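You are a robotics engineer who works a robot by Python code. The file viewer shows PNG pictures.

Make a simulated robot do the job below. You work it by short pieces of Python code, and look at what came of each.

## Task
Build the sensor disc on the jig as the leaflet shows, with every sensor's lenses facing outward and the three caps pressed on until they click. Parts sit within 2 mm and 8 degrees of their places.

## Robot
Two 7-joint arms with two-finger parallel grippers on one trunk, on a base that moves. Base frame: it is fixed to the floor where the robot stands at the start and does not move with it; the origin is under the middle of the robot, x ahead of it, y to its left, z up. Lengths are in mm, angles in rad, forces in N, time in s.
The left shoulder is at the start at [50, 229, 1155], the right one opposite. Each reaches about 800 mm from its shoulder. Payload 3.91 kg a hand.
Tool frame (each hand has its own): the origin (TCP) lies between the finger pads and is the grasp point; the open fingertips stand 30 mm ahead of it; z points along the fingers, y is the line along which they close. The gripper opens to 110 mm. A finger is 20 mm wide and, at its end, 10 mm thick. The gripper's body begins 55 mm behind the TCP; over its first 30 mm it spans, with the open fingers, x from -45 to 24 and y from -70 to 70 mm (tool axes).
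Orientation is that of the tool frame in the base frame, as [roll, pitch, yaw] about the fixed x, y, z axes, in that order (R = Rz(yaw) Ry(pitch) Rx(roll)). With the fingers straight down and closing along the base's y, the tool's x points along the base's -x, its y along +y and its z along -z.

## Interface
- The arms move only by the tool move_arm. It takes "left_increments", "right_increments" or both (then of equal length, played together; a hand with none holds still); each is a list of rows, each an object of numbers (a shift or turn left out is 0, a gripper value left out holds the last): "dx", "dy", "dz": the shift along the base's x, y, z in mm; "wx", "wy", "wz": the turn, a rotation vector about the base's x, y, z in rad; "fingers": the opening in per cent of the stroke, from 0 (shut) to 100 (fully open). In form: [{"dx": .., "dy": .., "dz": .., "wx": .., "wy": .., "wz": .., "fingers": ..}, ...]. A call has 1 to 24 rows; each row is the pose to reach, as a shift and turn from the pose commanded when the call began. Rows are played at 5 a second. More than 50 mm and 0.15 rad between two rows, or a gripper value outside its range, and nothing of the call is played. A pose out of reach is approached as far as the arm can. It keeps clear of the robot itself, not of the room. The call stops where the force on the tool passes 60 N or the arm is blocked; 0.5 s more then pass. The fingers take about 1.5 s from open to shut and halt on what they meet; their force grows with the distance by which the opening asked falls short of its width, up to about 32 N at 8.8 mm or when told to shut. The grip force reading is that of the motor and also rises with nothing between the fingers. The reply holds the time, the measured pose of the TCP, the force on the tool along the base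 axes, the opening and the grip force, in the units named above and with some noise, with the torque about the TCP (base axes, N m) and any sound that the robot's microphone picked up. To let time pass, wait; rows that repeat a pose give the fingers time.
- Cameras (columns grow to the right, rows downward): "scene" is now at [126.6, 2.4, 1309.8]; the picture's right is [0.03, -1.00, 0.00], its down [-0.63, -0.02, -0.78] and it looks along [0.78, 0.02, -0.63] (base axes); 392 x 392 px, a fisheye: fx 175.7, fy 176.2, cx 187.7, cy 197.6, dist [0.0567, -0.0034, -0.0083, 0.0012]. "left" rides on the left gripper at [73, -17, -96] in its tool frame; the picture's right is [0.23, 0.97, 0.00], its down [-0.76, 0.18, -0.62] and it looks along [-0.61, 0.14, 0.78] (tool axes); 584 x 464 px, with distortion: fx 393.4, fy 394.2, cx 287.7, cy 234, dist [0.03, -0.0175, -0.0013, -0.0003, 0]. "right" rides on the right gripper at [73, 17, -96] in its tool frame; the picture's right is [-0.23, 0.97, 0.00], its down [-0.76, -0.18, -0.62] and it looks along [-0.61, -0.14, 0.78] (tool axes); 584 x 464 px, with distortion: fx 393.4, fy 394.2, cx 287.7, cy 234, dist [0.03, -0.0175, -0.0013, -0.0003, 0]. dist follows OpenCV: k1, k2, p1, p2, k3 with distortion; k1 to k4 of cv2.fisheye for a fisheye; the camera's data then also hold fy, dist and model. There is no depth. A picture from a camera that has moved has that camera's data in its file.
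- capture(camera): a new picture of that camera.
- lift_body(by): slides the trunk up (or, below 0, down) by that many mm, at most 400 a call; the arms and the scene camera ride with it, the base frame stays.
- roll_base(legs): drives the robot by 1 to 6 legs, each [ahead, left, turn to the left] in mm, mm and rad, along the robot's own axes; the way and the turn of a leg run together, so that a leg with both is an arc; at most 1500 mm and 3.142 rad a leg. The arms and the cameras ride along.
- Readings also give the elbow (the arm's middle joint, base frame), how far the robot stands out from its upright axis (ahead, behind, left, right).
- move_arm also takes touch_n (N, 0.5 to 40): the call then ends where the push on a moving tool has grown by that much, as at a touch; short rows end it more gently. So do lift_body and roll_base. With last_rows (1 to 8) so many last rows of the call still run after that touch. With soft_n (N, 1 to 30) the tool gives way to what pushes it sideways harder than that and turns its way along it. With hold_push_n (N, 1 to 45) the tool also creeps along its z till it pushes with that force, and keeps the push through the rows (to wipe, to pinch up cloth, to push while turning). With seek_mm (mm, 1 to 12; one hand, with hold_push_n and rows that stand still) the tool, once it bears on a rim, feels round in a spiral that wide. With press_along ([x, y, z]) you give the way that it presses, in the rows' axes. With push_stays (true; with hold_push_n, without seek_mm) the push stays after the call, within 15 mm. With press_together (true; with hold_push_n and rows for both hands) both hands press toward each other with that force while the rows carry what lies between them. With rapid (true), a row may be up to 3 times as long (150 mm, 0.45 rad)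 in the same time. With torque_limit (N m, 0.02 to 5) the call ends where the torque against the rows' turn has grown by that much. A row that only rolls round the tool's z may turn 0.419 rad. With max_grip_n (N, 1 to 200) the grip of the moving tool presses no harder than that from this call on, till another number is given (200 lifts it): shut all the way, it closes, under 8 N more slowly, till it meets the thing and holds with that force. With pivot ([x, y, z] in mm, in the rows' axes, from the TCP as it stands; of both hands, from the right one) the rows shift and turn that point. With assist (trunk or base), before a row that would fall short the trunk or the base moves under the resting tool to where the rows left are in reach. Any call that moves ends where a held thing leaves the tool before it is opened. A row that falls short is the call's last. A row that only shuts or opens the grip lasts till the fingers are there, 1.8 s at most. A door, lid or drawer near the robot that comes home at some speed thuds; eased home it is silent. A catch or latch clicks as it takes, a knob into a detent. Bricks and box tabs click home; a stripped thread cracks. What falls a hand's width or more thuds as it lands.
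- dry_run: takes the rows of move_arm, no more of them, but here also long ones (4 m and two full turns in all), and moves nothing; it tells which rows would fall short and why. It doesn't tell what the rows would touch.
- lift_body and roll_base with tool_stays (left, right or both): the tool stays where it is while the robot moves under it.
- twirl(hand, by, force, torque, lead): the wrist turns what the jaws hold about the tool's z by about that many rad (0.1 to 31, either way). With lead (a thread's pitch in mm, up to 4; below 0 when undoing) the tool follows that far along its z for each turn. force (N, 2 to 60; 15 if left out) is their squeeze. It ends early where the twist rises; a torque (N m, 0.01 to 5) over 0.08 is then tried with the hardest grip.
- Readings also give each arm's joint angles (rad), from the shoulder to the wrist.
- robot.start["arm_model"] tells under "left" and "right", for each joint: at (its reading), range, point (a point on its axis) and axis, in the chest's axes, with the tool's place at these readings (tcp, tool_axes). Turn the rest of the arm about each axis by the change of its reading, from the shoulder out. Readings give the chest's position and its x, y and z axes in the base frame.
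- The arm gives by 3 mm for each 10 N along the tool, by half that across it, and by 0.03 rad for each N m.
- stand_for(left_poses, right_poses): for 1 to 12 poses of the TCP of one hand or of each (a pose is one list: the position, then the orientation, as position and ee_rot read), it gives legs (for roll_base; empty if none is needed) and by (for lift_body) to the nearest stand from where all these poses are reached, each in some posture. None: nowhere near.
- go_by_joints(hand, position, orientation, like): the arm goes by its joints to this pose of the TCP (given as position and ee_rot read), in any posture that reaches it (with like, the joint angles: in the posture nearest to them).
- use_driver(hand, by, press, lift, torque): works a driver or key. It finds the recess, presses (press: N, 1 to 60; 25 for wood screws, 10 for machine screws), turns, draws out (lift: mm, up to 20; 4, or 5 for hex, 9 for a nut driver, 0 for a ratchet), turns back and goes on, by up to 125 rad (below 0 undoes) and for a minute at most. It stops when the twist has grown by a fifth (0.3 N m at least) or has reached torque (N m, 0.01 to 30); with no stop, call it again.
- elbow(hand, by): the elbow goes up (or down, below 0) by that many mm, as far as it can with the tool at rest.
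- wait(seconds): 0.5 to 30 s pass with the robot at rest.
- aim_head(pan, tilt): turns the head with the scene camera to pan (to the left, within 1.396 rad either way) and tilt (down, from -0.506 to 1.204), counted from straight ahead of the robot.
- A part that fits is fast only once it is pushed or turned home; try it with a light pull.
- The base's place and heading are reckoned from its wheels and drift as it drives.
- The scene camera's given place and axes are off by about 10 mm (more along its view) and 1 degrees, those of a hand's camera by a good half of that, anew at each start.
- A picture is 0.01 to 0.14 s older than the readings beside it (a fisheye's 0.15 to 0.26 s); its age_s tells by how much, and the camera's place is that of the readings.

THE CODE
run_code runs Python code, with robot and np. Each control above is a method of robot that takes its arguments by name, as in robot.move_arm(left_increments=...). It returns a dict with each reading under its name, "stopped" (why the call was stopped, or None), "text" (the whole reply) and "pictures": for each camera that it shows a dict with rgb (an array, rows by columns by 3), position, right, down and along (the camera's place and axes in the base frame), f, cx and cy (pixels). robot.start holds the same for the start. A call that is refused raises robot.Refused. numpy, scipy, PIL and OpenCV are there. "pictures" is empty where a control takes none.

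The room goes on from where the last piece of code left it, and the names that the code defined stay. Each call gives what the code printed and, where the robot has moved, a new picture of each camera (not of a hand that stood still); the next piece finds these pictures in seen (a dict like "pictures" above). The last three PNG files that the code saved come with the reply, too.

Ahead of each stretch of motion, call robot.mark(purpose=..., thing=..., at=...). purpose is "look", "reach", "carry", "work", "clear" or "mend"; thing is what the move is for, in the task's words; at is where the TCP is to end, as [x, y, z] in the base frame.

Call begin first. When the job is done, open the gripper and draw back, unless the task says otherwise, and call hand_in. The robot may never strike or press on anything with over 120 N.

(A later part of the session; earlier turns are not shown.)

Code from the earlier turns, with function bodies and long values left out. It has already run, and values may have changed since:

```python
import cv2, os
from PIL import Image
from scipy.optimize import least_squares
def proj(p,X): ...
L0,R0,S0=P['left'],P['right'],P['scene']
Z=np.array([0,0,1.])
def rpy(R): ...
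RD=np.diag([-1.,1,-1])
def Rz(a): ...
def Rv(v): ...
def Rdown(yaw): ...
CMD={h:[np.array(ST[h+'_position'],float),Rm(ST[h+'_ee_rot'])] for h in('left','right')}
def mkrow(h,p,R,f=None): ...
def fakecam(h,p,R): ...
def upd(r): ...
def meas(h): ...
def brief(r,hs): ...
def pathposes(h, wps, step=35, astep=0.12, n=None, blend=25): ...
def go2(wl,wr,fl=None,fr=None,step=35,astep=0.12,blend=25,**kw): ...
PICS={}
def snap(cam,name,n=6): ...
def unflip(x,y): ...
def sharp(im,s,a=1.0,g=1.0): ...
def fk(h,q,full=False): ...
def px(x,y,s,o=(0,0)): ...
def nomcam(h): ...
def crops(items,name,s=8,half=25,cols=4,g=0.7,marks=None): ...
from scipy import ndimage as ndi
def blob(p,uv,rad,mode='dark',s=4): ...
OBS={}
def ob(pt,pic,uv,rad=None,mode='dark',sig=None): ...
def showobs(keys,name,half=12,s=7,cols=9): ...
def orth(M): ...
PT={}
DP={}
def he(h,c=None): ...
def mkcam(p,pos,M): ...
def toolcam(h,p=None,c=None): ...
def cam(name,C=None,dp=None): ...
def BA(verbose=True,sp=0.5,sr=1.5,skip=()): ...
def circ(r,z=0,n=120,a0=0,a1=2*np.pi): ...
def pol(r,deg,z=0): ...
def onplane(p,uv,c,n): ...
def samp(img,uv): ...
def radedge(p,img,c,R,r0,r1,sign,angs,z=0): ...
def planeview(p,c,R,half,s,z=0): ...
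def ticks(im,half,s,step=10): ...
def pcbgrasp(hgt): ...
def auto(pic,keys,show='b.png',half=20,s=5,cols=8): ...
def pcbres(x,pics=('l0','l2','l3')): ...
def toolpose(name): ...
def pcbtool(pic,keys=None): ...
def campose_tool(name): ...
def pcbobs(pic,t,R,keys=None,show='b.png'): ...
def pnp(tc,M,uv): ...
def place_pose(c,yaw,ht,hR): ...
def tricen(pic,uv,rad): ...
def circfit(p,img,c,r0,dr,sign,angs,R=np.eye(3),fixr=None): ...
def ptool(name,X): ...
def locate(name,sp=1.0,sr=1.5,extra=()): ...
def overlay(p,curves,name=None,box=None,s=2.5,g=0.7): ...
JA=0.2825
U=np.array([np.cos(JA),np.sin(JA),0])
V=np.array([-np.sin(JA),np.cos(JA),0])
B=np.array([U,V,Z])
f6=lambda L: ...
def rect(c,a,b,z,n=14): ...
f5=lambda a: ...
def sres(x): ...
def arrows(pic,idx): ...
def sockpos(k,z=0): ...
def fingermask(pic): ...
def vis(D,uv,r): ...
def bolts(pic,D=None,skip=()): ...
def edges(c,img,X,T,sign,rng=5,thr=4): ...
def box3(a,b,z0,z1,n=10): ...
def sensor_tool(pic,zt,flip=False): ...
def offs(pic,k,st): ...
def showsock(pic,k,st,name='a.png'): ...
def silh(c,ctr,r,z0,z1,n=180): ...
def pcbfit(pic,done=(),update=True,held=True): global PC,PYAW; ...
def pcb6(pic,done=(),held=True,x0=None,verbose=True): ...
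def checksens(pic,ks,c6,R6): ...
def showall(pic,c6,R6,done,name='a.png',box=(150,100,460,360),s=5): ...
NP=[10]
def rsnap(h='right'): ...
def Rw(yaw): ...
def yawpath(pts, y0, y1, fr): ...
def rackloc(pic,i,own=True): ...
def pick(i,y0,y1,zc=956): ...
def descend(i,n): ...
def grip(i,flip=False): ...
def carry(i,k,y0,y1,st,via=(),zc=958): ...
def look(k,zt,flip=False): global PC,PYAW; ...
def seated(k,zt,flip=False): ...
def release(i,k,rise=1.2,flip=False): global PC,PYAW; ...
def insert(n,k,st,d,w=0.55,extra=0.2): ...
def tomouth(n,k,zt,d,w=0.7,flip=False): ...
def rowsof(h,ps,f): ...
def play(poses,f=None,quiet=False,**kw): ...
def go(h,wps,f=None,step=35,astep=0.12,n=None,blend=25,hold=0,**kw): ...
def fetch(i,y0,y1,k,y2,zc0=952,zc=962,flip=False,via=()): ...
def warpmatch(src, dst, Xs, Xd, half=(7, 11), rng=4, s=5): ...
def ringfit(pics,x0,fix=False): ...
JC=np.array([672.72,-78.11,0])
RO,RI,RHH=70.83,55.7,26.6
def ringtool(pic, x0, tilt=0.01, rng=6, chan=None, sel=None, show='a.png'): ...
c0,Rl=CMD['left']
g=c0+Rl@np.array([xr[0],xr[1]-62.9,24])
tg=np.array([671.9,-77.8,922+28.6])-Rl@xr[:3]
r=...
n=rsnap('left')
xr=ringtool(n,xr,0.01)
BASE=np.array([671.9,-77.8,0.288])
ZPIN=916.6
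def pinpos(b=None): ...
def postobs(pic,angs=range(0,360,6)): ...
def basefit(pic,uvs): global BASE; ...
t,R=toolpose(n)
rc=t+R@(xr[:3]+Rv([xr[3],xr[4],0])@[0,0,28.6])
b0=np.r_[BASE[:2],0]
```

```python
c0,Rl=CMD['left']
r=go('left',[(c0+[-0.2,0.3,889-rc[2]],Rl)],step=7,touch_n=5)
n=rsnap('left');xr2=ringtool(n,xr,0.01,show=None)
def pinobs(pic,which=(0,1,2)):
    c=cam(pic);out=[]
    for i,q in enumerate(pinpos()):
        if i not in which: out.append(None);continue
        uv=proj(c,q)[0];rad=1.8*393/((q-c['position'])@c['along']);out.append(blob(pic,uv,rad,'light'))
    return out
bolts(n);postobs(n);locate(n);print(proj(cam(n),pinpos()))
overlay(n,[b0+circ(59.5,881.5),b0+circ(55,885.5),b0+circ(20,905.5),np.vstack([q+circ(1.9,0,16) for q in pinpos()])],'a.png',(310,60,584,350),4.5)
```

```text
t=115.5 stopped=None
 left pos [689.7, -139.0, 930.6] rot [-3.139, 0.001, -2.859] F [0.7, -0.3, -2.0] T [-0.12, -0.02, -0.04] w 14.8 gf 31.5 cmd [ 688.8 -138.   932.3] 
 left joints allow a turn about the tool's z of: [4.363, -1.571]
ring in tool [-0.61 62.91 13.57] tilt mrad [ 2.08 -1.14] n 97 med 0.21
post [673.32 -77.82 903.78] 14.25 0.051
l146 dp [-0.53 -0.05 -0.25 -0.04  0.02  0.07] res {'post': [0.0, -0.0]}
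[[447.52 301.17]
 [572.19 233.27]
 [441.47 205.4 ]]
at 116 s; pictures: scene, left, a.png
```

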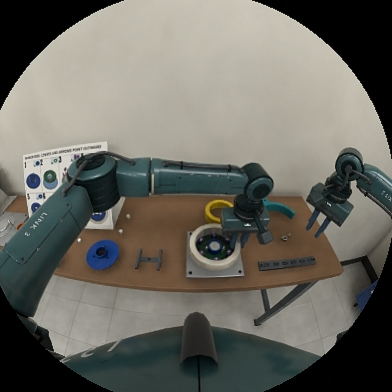

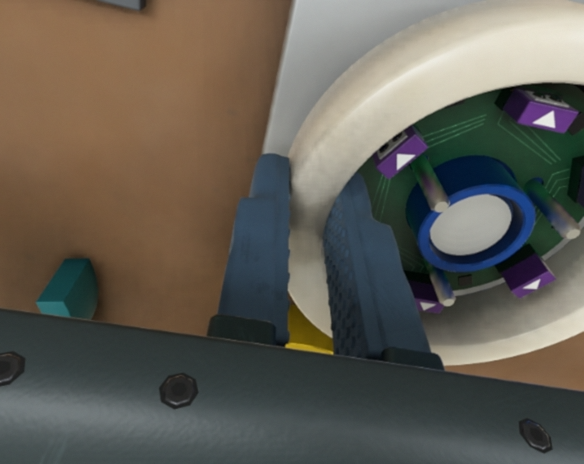

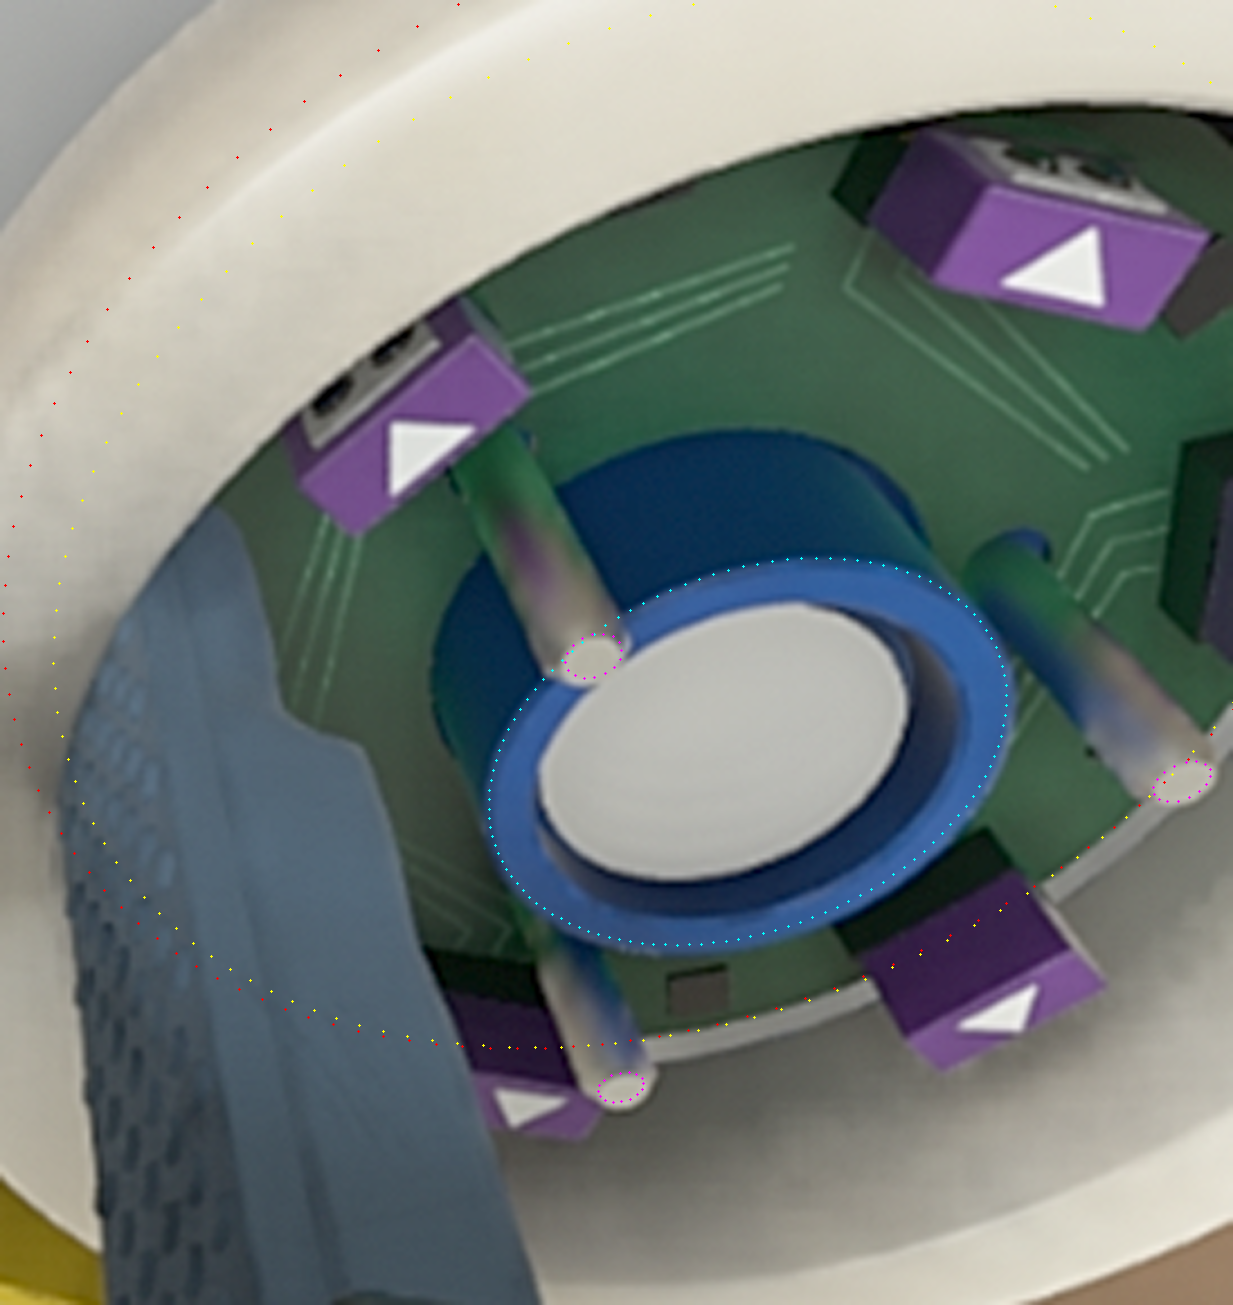

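```python
f45=lambda x,y:px(x,y,4.5,(310,60))
basefit(n,[f45(623,1091),f45(1182,783),f45(593,659)])
t,R=toolpose(n);rc=t+R@(xr[:3]+Rv([xr[3],xr[4],0])@[0,0,28.6]);print('ring bottom centre',rc,'err',t-CMD['left'][0])
d=np.r_[0.75*BASE[:2]+0.25*JC[:2]-rc[:2],0];print(d)
c0,Rl=CMD['left'];c1=c0+d*0.8
r=play({'left':[(c1-[0,0,z],Rl) for z in(0.8,2,3.5,5,6.5,8,9.5,11)]},touch_n=5)
n=rsnap('left');xr2=ringtool(n,xr,0.01,show=None);postobs(n);locate(n)
t,R=toolpose(n);rc=t+R@(xr2[:3]+Rv([xr2[3],xr2[4],0])@[0,0,28.6]);print('ring bottom centre',rc,'err',t-CMD['left'][0])
b0=np.r_[BASE[:2],0]
overlay(n,[b0+circ(59.5,881.5),b0+circ(55,885.5),b0+circ(20,905.5),np.vstack([q+circ(1.9,0,16) for q in pinpos()])],'a.png',(310,60,584,350),4.5)
```

```text
dp [-0.46  0.07 -0.39 -0.17  0.47  0.05] base [672.746, -76.56, 0.274] res [ 0.  -0.  -0.4 -0.8  0.4  0.1 -0.1  0.5]
ring bottom centre [672.23 -78.56 887.96] err [ 0.46 -0.91 -2.1 ]
[0.51 1.61 0.  ]
t=117.7 stopped=stopped in row 8 (left hand): the force on the tool changed by as much as was asked; the commanded pose now lies on the row's line, as far along as the tool got
 left pos [689.0, -136.9, 921.8] rot [3.141, 0.001, -2.859] F [0.3, -1.2, 0.1] T [0.02, -0.07, 0.0] w 14.8 gf 32.1 cmd [ 689.2 -136.7  921.8] 
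 left joints allow a turn about the tool's z of: [4.363, -1.571] | stopped in row 8 (left hand): the force on the tool changed by as much as was asked; the commanded pose now lies on the row's line, as far along as the tool got
ring in tool [-0.62 62.88 13.44] tilt mrad [-0.76  0.49] n 82 med 0.1
post [672.26 -78.99 903.78] 14.06 0.04
l147 dp [ 0.2   0.44  0.49  0.08  0.01 -0.04] res {'post': [0.0, 0.0]}
ring bottom centre [672.28 -75.85 880.29] err [0.02 0.27 0.49]
at 118 s; pictures: scene, left, a.png
```

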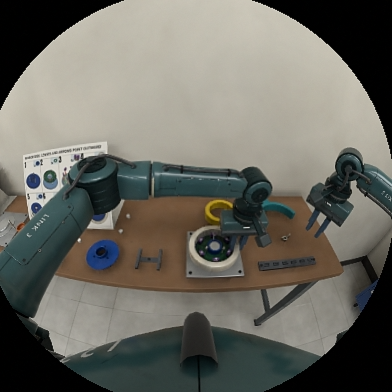

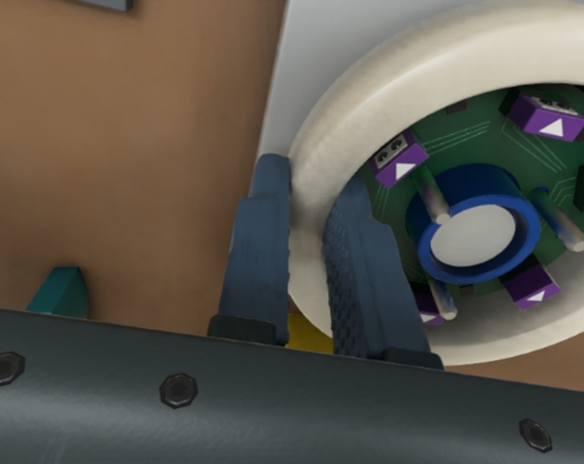

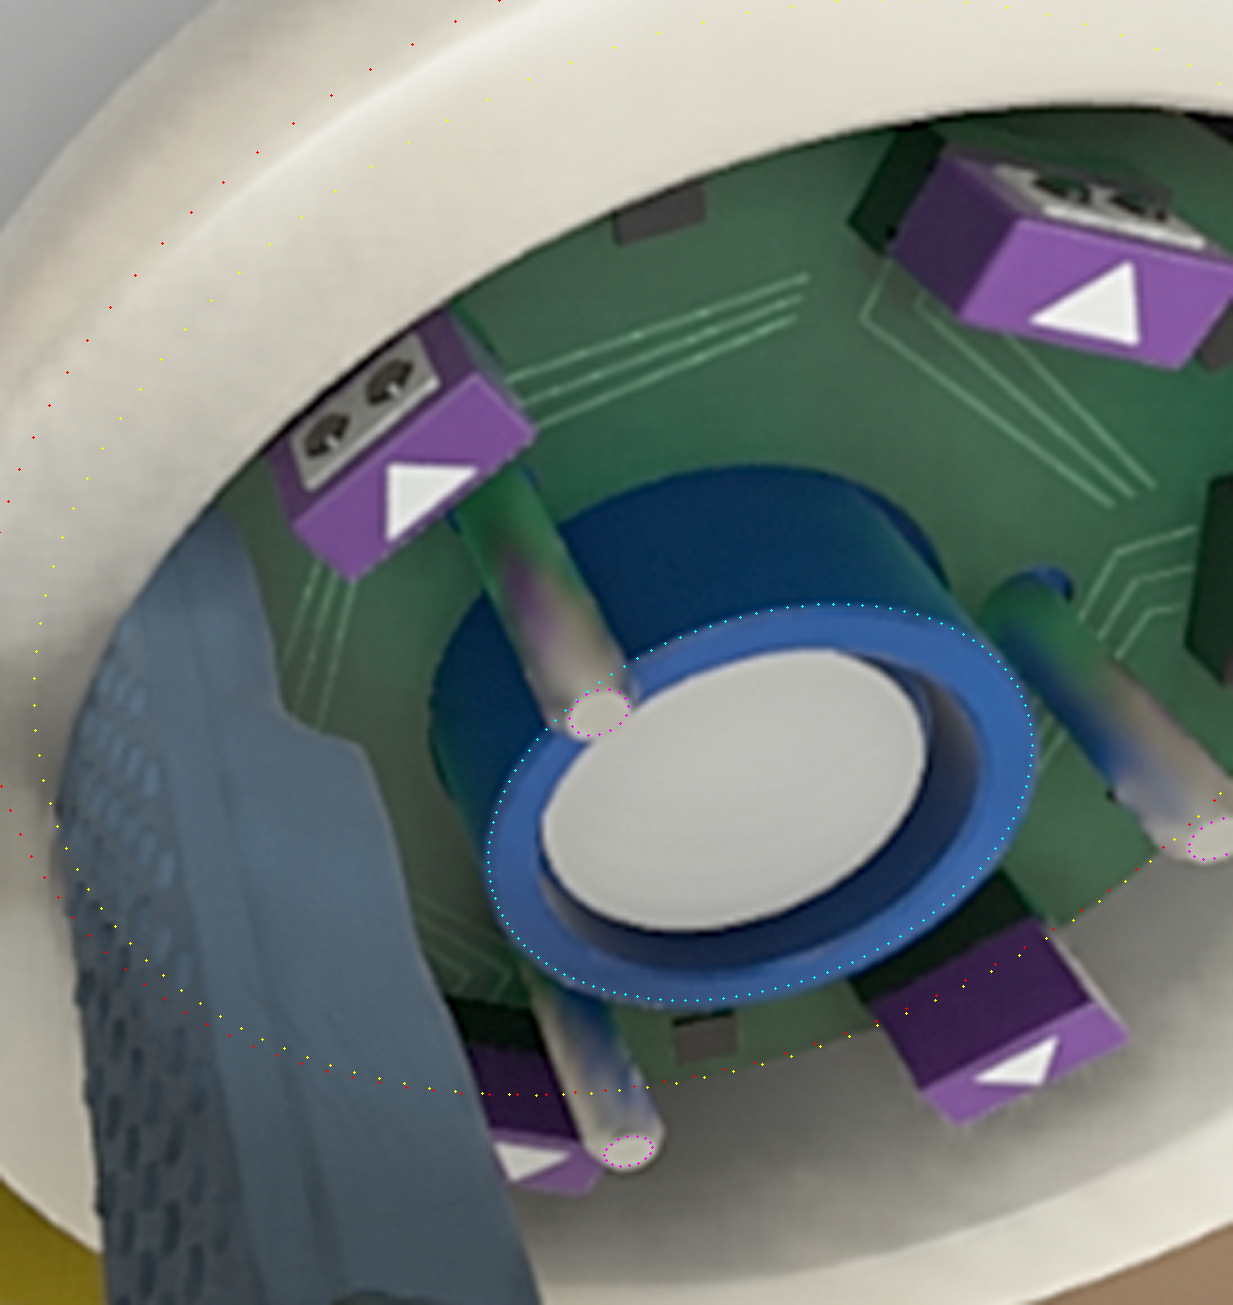

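```python
def BL(im): return im[...,2]-im[...,0]
def discfit(pics,x0):
    x=np.array(x0,float);o=circ(1,0,120);T=np.cross(Z,o)
    cv_=lambda y:y[:3]+(o*y[5])@Rv([y[3],y[4],0]).T
    for it in range(5):
        E=[]
        for b in pics:
            c=cam(b);im=BL(c['rgb'].astype(float));e,n,ok=edges(c,im,cv_(x),T,0,(14,10,5,3,3)[it] if c['cam']!='scene' else 4,12)
            if c['cam']!='scene': ok&=vis(fingermask(b),e,4)
            E.append((c,e,n,ok))
        s=least_squares(lambda y:np.concatenate([((proj(c,cv_(y))-e)*n).sum(1)[ok] for c,e,n,ok in E]),x,loss='cauchy',f_scale=0.7);x=s.x
    print(x.round(3).tolist(),np.median(np.abs(s.fun)),[int(e[3].sum()) for e in E]);return x
LD=discfit(['l0','l2','l12','s2','leaf'],[555,240,868,0,0,55]);LR=Rv([LD[3],LD[4],0]);print('normal UV',LR[:,2]@B.T)
hs=[onplane(cam('l0'),[px(1204,215,4,(70,190)),px(1360,209,4,(70,190))],LD[:3]+[0,0,1],LR[:,2]),onplane(cam('l12'),[(520,20)],LD[:3]+[0,0,1],LR[:,2]),onplane(cam('l2'),[px(1351,559,2.5)],LD[:3]+[0,0,1],LR[:,2])]
for q in np.vstack(hs): v=(q-LD[:3])@LR@Rz(JA);print(v,np.hypot(*v[:2]),np.degrees(np.arctan2(v[1],v[0])))
cv=[LD[:3]+circ(LD[5])@LR.T,LD[:3]+circ(18.5,1)@LR.T,LD[:3]+circ(18.5,13)@LR.T]
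Image.fromarray(np.hstack([overlay('l0',cv,None,(335,200,445,295),7),overlay('s2',cv,None,(78,236,133,284),14)[:665]])).save('a.png');overlay('l2',cv,'b.png',(410,150,584,290),7)
```

```text
[554.189, 241.316, 872.74, 0.005, -0.004, 55.19] 0.10696489061037376 [109, 76, 35, 120, 35]
normal UV [-0.01 -0.    1.  ]
[-13.39 -23.25   1.  ] 26.830309872922697 -119.9335642824121
[-13.52  23.27   1.  ] 26.914698489191448 120.15059758787531
[27.12 -0.63  1.  ] 27.12446707545185 -1.3278689480962953
[-13.59  24.17   1.  ] 27.72813496704714 119.33811661659
at 118 s; pictures: a.png, b.png
```

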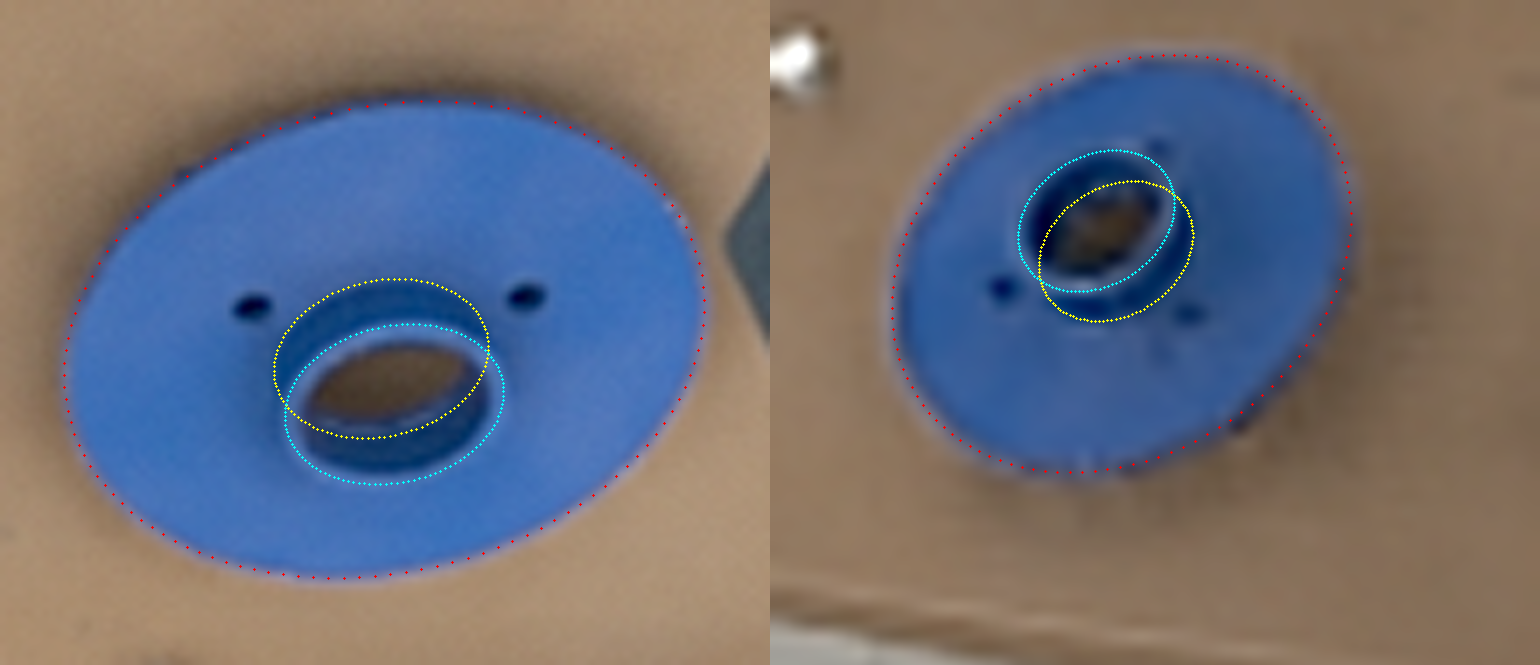

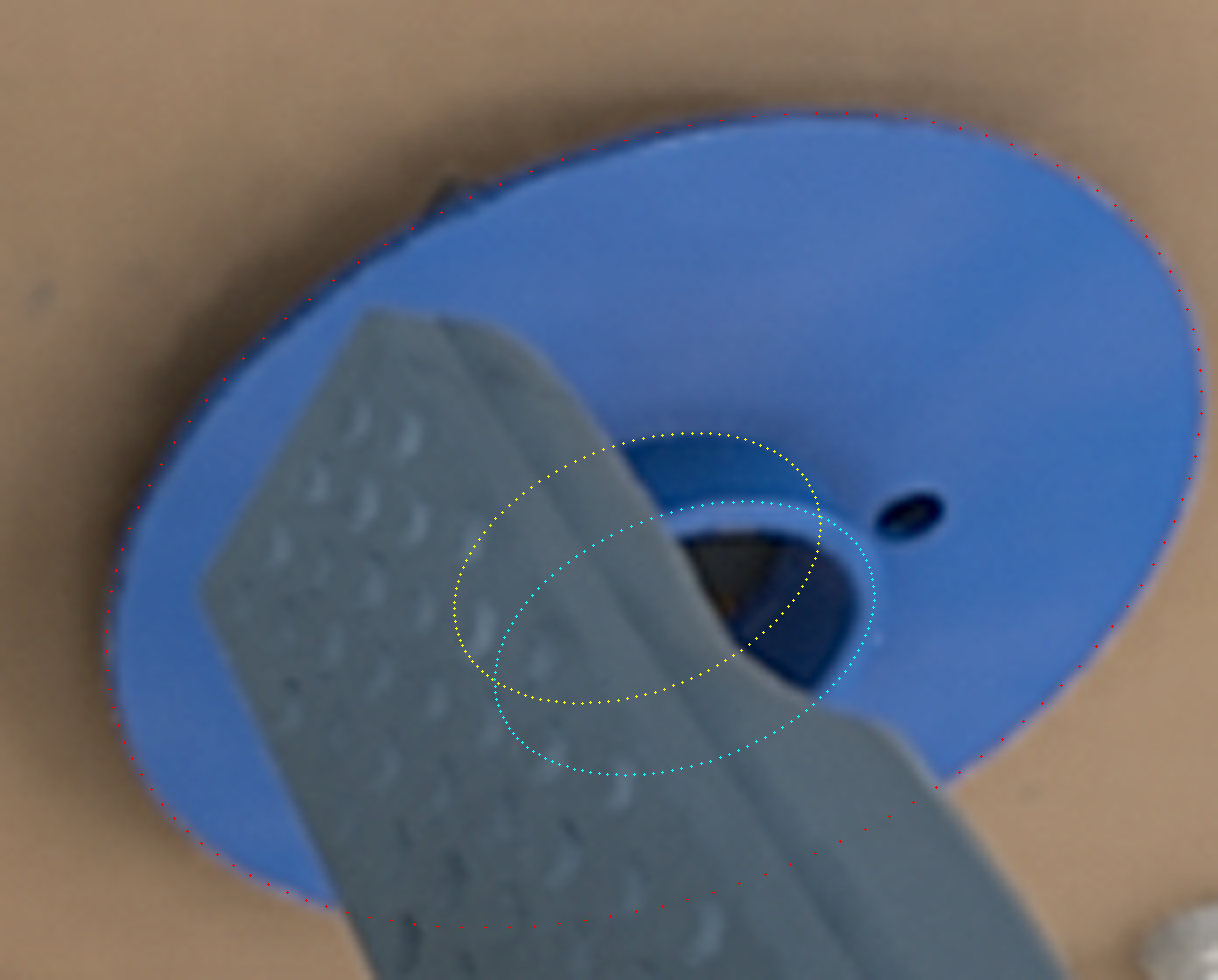

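```python
c0,Rl=CMD['left']
robot.mark(purpose='clear',thing='white ring',at=(c0+[0,0,40]).round(1).tolist())
r=play({'left':[(c0,Rl)]*2},{'left':20})
n=rsnap('left');xr3=ringtool(n,xr2,0.01,show=None);nrel=n
assert r['left_grip_width']>20
gl=np.array([LD[0],LD[1],905.9])+3*U
r=go('left',[(c0+[0,0,28],Rl)],step=12)
robot.mark(purpose='reach',thing='blue top disc',at=gl.round(1).tolist())
r=go('left',[(c0+[-8,12,48],Rl),(np.r_[(c0+gl)[:2]/2,975],Rl),(gl+[0,0,48],Rl),(gl+[0,0,20],Rl)],f=46,step=28,blend=18,hold=1)
n=rsnap('left');snap('scene','s5',12)
cv=[LD[:3]+circ(LD[5]),LD[:3]+circ(18.5,1),LD[:3]+circ(18.5,13)]
overlay(n,cv,'a.png');overlay('s5',[JC+circ(70.8,909),JC+circ(55.7,909),JC+circ(70.8,882)],'b.png',(180,215,255,280),14)
```

```text
t=118.5 stopped=None
 left pos [689.0, -136.8, 921.8] rot [3.141, 0.001, -2.859] F [-0.6, 0.2, 0.1] T [0.0, 0.02, 0.0] w 21.9 gf 0.0 cmd [ 689.2 -136.7  921.8] 
 left_mean force: [0.12, 0.11, 0.22] | right_mean force: [-0.03, 0.15, -0.34] | left joints allow a turn about the tool's z of: [4.363, -1.571]
ring in tool [-0.58 62.8  13.38] tilt mrad [-0.69  0.81] n 99 med 0.11
t=119.6 stopped=None
 left pos [689.2, -137.8, 952.3] rot [3.141, 0.001, -2.859] F [0.1, 0.2, -0.3] T [0.04, 0.03, -0.02] w 21.9 gf 0.1 cmd [ 689.2 -136.7  949.8] 
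 left joints allow a turn about the tool's z of: [4.363, -1.571]
t=124.3 stopped=None
 left pos [556.6, 241.2, 926.4] rot [3.141, 0.001, -2.859] F [-0.3, -0.7, -0.7] T [-0.04, 0.04, -0.01] w 50.8 gf 0.1 cmd [557.1 242.2 925.9] 
 left joints allow a turn about the tool's z of: [3.84, -2.094]
at 124 s; pictures: scene, left, a.png, b.png
```

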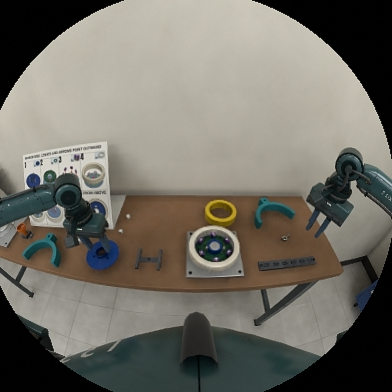

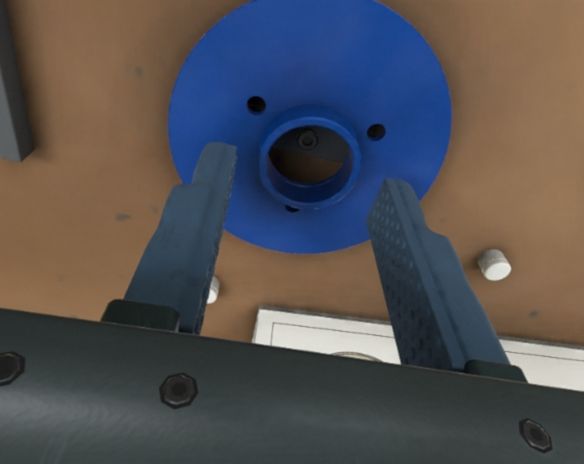

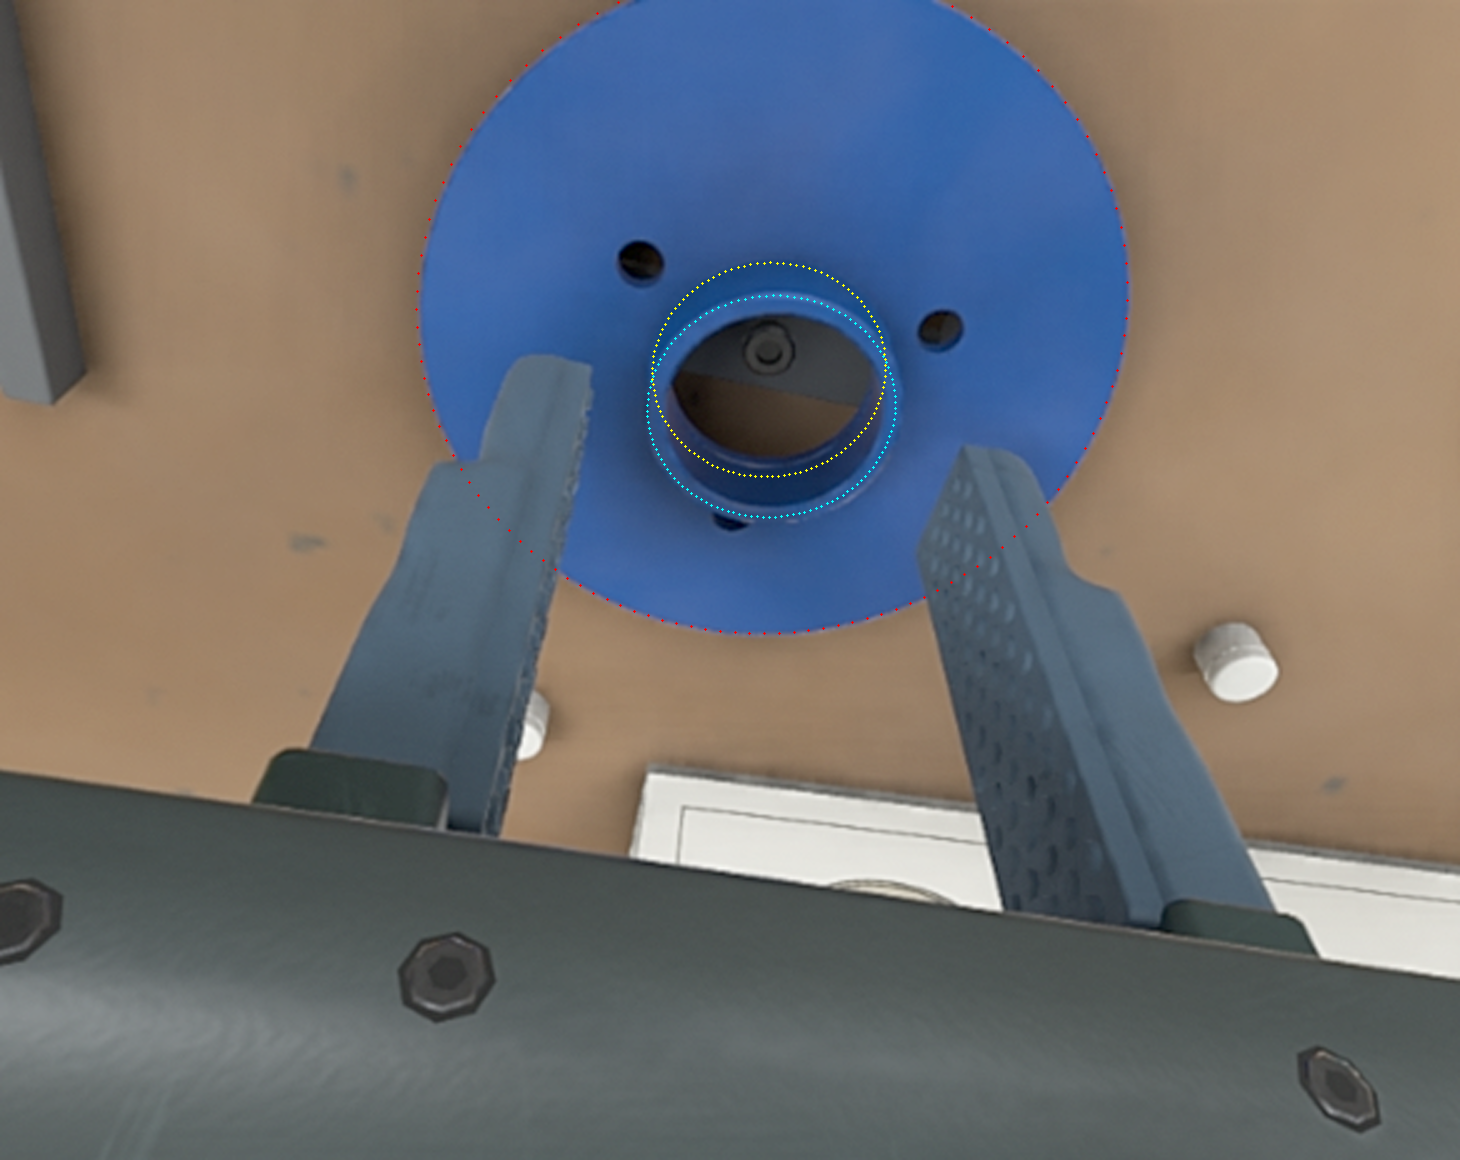

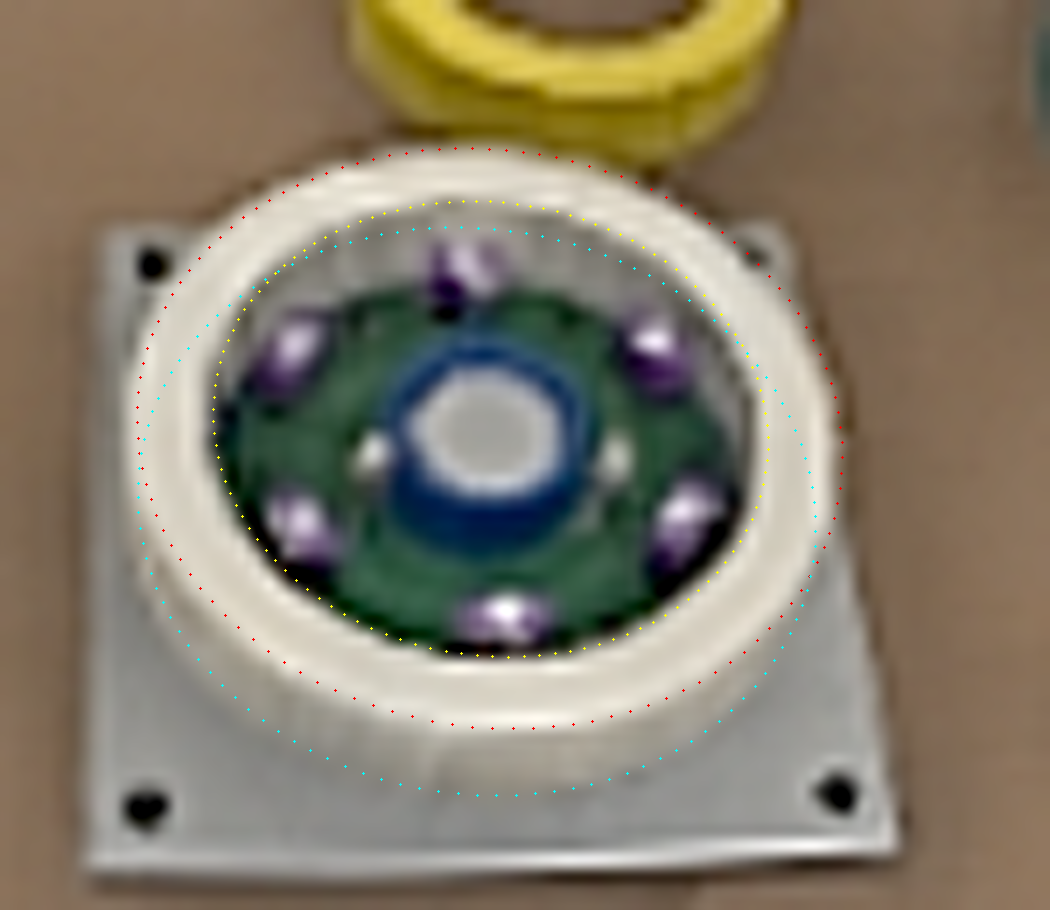

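```python
def holecen(pic,uv,rad):
    p=PICS[pic];s=4;h=int(rad*1.7+2);x0,y0=int(round(uv[0]))-h,int(round(uv[1]))-h
    im=cv2.resize(p['rgb'][y0:y0+2*h+1,x0:x0+2*h+1].astype(np.float32),None,fx=s,fy=s,interpolation=cv2.INTER_CUBIC)
    yy,xx=np.mgrid[:im.shape[0],:im.shape[1]];xx=(xx+.5)/s-.5+x0;yy=(yy+.5)/s-.5+y0;d=np.hypot(xx-uv[0],yy-uv[1])
    bg=np.median(im[(d>rad*1.35)&(d<rad*1.7)],0);m=ndi.binary_fill_holes((np.linalg.norm(im-bg,axis=2)>0.25*np.linalg.norm(bg))&(d<rad*1.55));m=ndi.binary_opening(m,iterations=4)
    return np.array([xx[m].mean(),yy[m].mean()]),np.sqrt(m.sum()/np.pi)/s
LRAD=55.0
def lidtool(pic,x0,holes=True,show='a.png',tilt=0.01,freeR=False):
    # x: top-face centre in tool frame, tilt x,y, yaw (hole 0 along -x of tool at yaw 0)
    c=toolcam('left',PICS[pic]);x=np.r_[x0[:6],LRAD];o=circ(1,0,180);T=np.cross(Z,o);D=fingermask(pic);im=BL(c['rgb'].astype(float))
    Q=lambda y:Rv([y[3],y[4],0])@RD@Rz(y[5]);HM=np.array([pol(27.0,120),pol(27.0,240)])
    def rim(y):
        face=(((c['position']-x[:3])[:2]-o[:,:2]*55)*o[:,:2]).sum(1);return y[:3]+(o*y[6]+Z*np.where(face>0,2.5,0.2)[:,None])@Rv([y[3],y[4],0]).T
    for it in range(4):
        e,n,ok=edges(c,im,rim(x),T,0,6 if it<2 else 2.5,12);ok&=vis(D,e,4)
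        if holes: hu=np.array([holecen(pic,u,3.3*393/((X-c['position'])@c['along']))[0] for X in x[:3]+HM@Q(x).T for u in proj(c,X)])
        s=least_squares(lambda y:np.r_[((proj(c,rim(y))-e)*n).sum(1)[ok],((proj(c,y[:3]+HM@Q(y).T)-hu).ravel()*2 if holes else []),(y[3:5]-np.array(x0)[3:5])/tilt,(y[5]-x0[5])/0.05,(y[6]-LRAD)/(1 if freeR else 0.002)],x,loss='cauchy',f_scale=0.7);x=s.x
    print('lid in tool',x[:3],'tilt,yaw mrad',x[3:6]*1000,'R',x[6].round(2),'n',ok.sum(),'med',np.median(np.abs(s.fun)).round(2),'holes',(s.fun[-8:-4]/2).round(2) if holes else '')
    if show: overlay(c,[rim(x),x[:3]+np.vstack([circ(3.3,0,24)+pol(27,a) for a in(0,120,240)])@Q(x).T,x[:3]+circ(19,12)@Q(x).T],show,(130,10,490,310),4)
    return x[:6]
xl=lidtool(n,[3,0,52.4,0,0,0],tilt=0.002,show=None)
ob('cap3',n,px(1243,677,2.5),sig=.4);ob('spot',n,px(308,543,2.5));nl1=n
c0,Rl=CMD['left'];g=c0+Rl@np.array([xl[0]-3,xl[1]+0.3,xl[2]-32.3])
r=go('left',[(g,Rl)],step=7,touch_n=6)
n=rsnap('left');xl=lidtool(n,np.r_[3,-0.3,32.3,xl[3:]],tilt=0.002,show=None)
if not r['stopped'] and abs(xl[1])<2:
    r=play({'left':[(g,Rl)]*2},{'left':0},max_grip_n=200)
    n=rsnap('left');xl=lidtool(n,xl,tilt=0.005)
```

```text
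lid in tool [ 2.24  1.15 53.07] tilt,yaw mrad [0.65 0.66 0.83] R 55.0 n 115 med 0.1 holes [ 0.08 -0.03 -0.06 -0.07]
t=125.8 stopped=None
 left pos [556.6, 244.0, 906.9] rot [3.141, 0.001, -2.859] F [-0.8, 0.6, -0.7] T [-0.02, -0.02, -0.02] w 50.8 gf 0.0 cmd [557.4 243.8 905.1] 
 left joints allow a turn about the tool's z of: [3.84, -2.094]
lid in tool [ 3.41 -1.48 32.25] tilt,yaw mrad [1.5  1.54 3.03] R 55.0 n 118 med 0.1 holes [ 0.06 -0.05 -0.02 -0.07]
t=126.5 stopped=None
 left pos [556.6, 244.0, 906.9] rot [3.141, 0.001, -2.859] F [0.1, -1.3, -0.2] T [-0.02, -0.03, -0.04] w 37.6 gf 31.8 cmd [557.4 243.8 905.1] 
 left_mean force: [-0.16, 0.18, -0.19] | right_mean force: [0.3, 0.0, 0.24] | left joints allow a turn about the tool's z of: [3.84, -2.094]
lid in tool [ 3.42  0.11 32.09] tilt,yaw mrad [ 2.37  3.41 -1.17] R 55.0 n 119 med 0.1 holes [ 1.09 -0.66  0.04 -0.12]
at 127 s; pictures: scene, left, a.png
```

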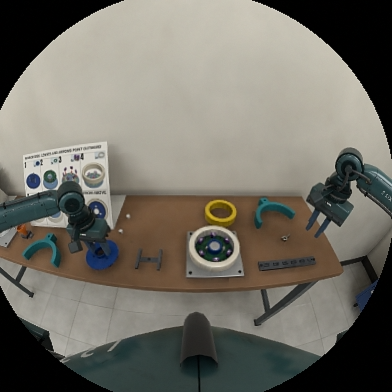

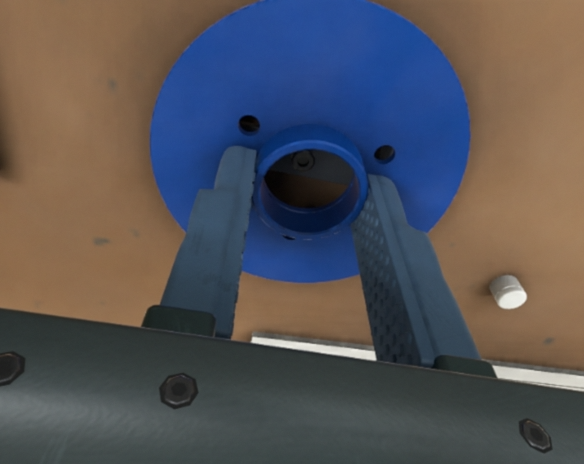

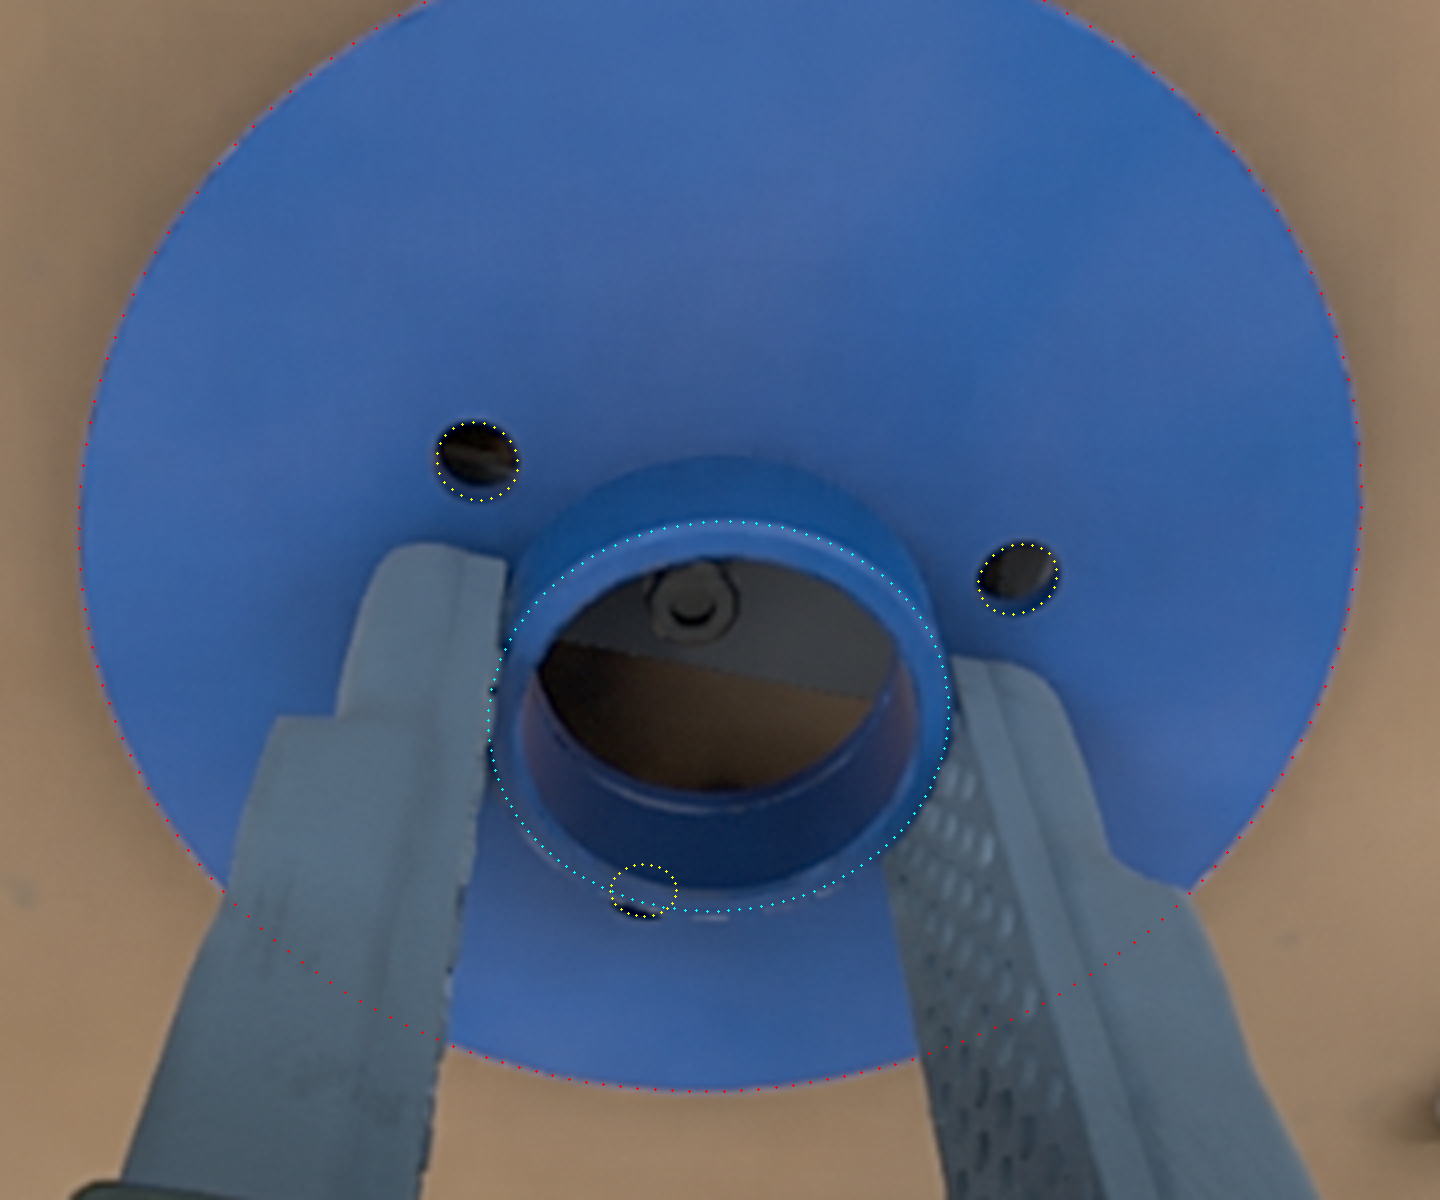

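```python
def fake(h,p,R):
    a,Bm=he(h);return mkcam(L0,np.array(p)+R@a,R@Bm)
c0,Rl=CMD['left'];via=JC+92*V-8*U+[0,0,976]
print(proj(fake('left',via,Rl),np.vstack([pinpos(),PT['post'],PT['bFL'],PT['bBL']])).round())
robot.mark(purpose='carry',thing='blue top disc',at=(JC+3.4*U+[0,0,942]).round(1).tolist())
r=go('left',[(c0+[0,0,35],Rl),(np.r_[(c0+via)[:2]/2,978],Rl),(via,Rl)],step=24,blend=22)
n=rsnap('left');nl2=n
overlay(n,[np.vstack([q+circ(1.9,0,16) for q in pinpos()])],'a.png',(0,40,280,300),5)
```

```text
[[ 82. 177.]
 [137.  99.]
 [  3.  68.]
 [ 85. 104.]
 [280. -52.]
 [233. 218.]]
t=130.1 stopped=None
 left pos [640.1, 7.1, 976.8] rot [-3.137, 0.001, -2.86] F [-0.1, -0.5, 0.0] T [0.03, 0.0, 0.0] w 37.6 gf 32.5 cmd [639.4   8.  976. ] 
 left joints allow a turn about the tool's z of: [4.363, -1.571]
at 130 s; pictures: scene, left, a.png
```

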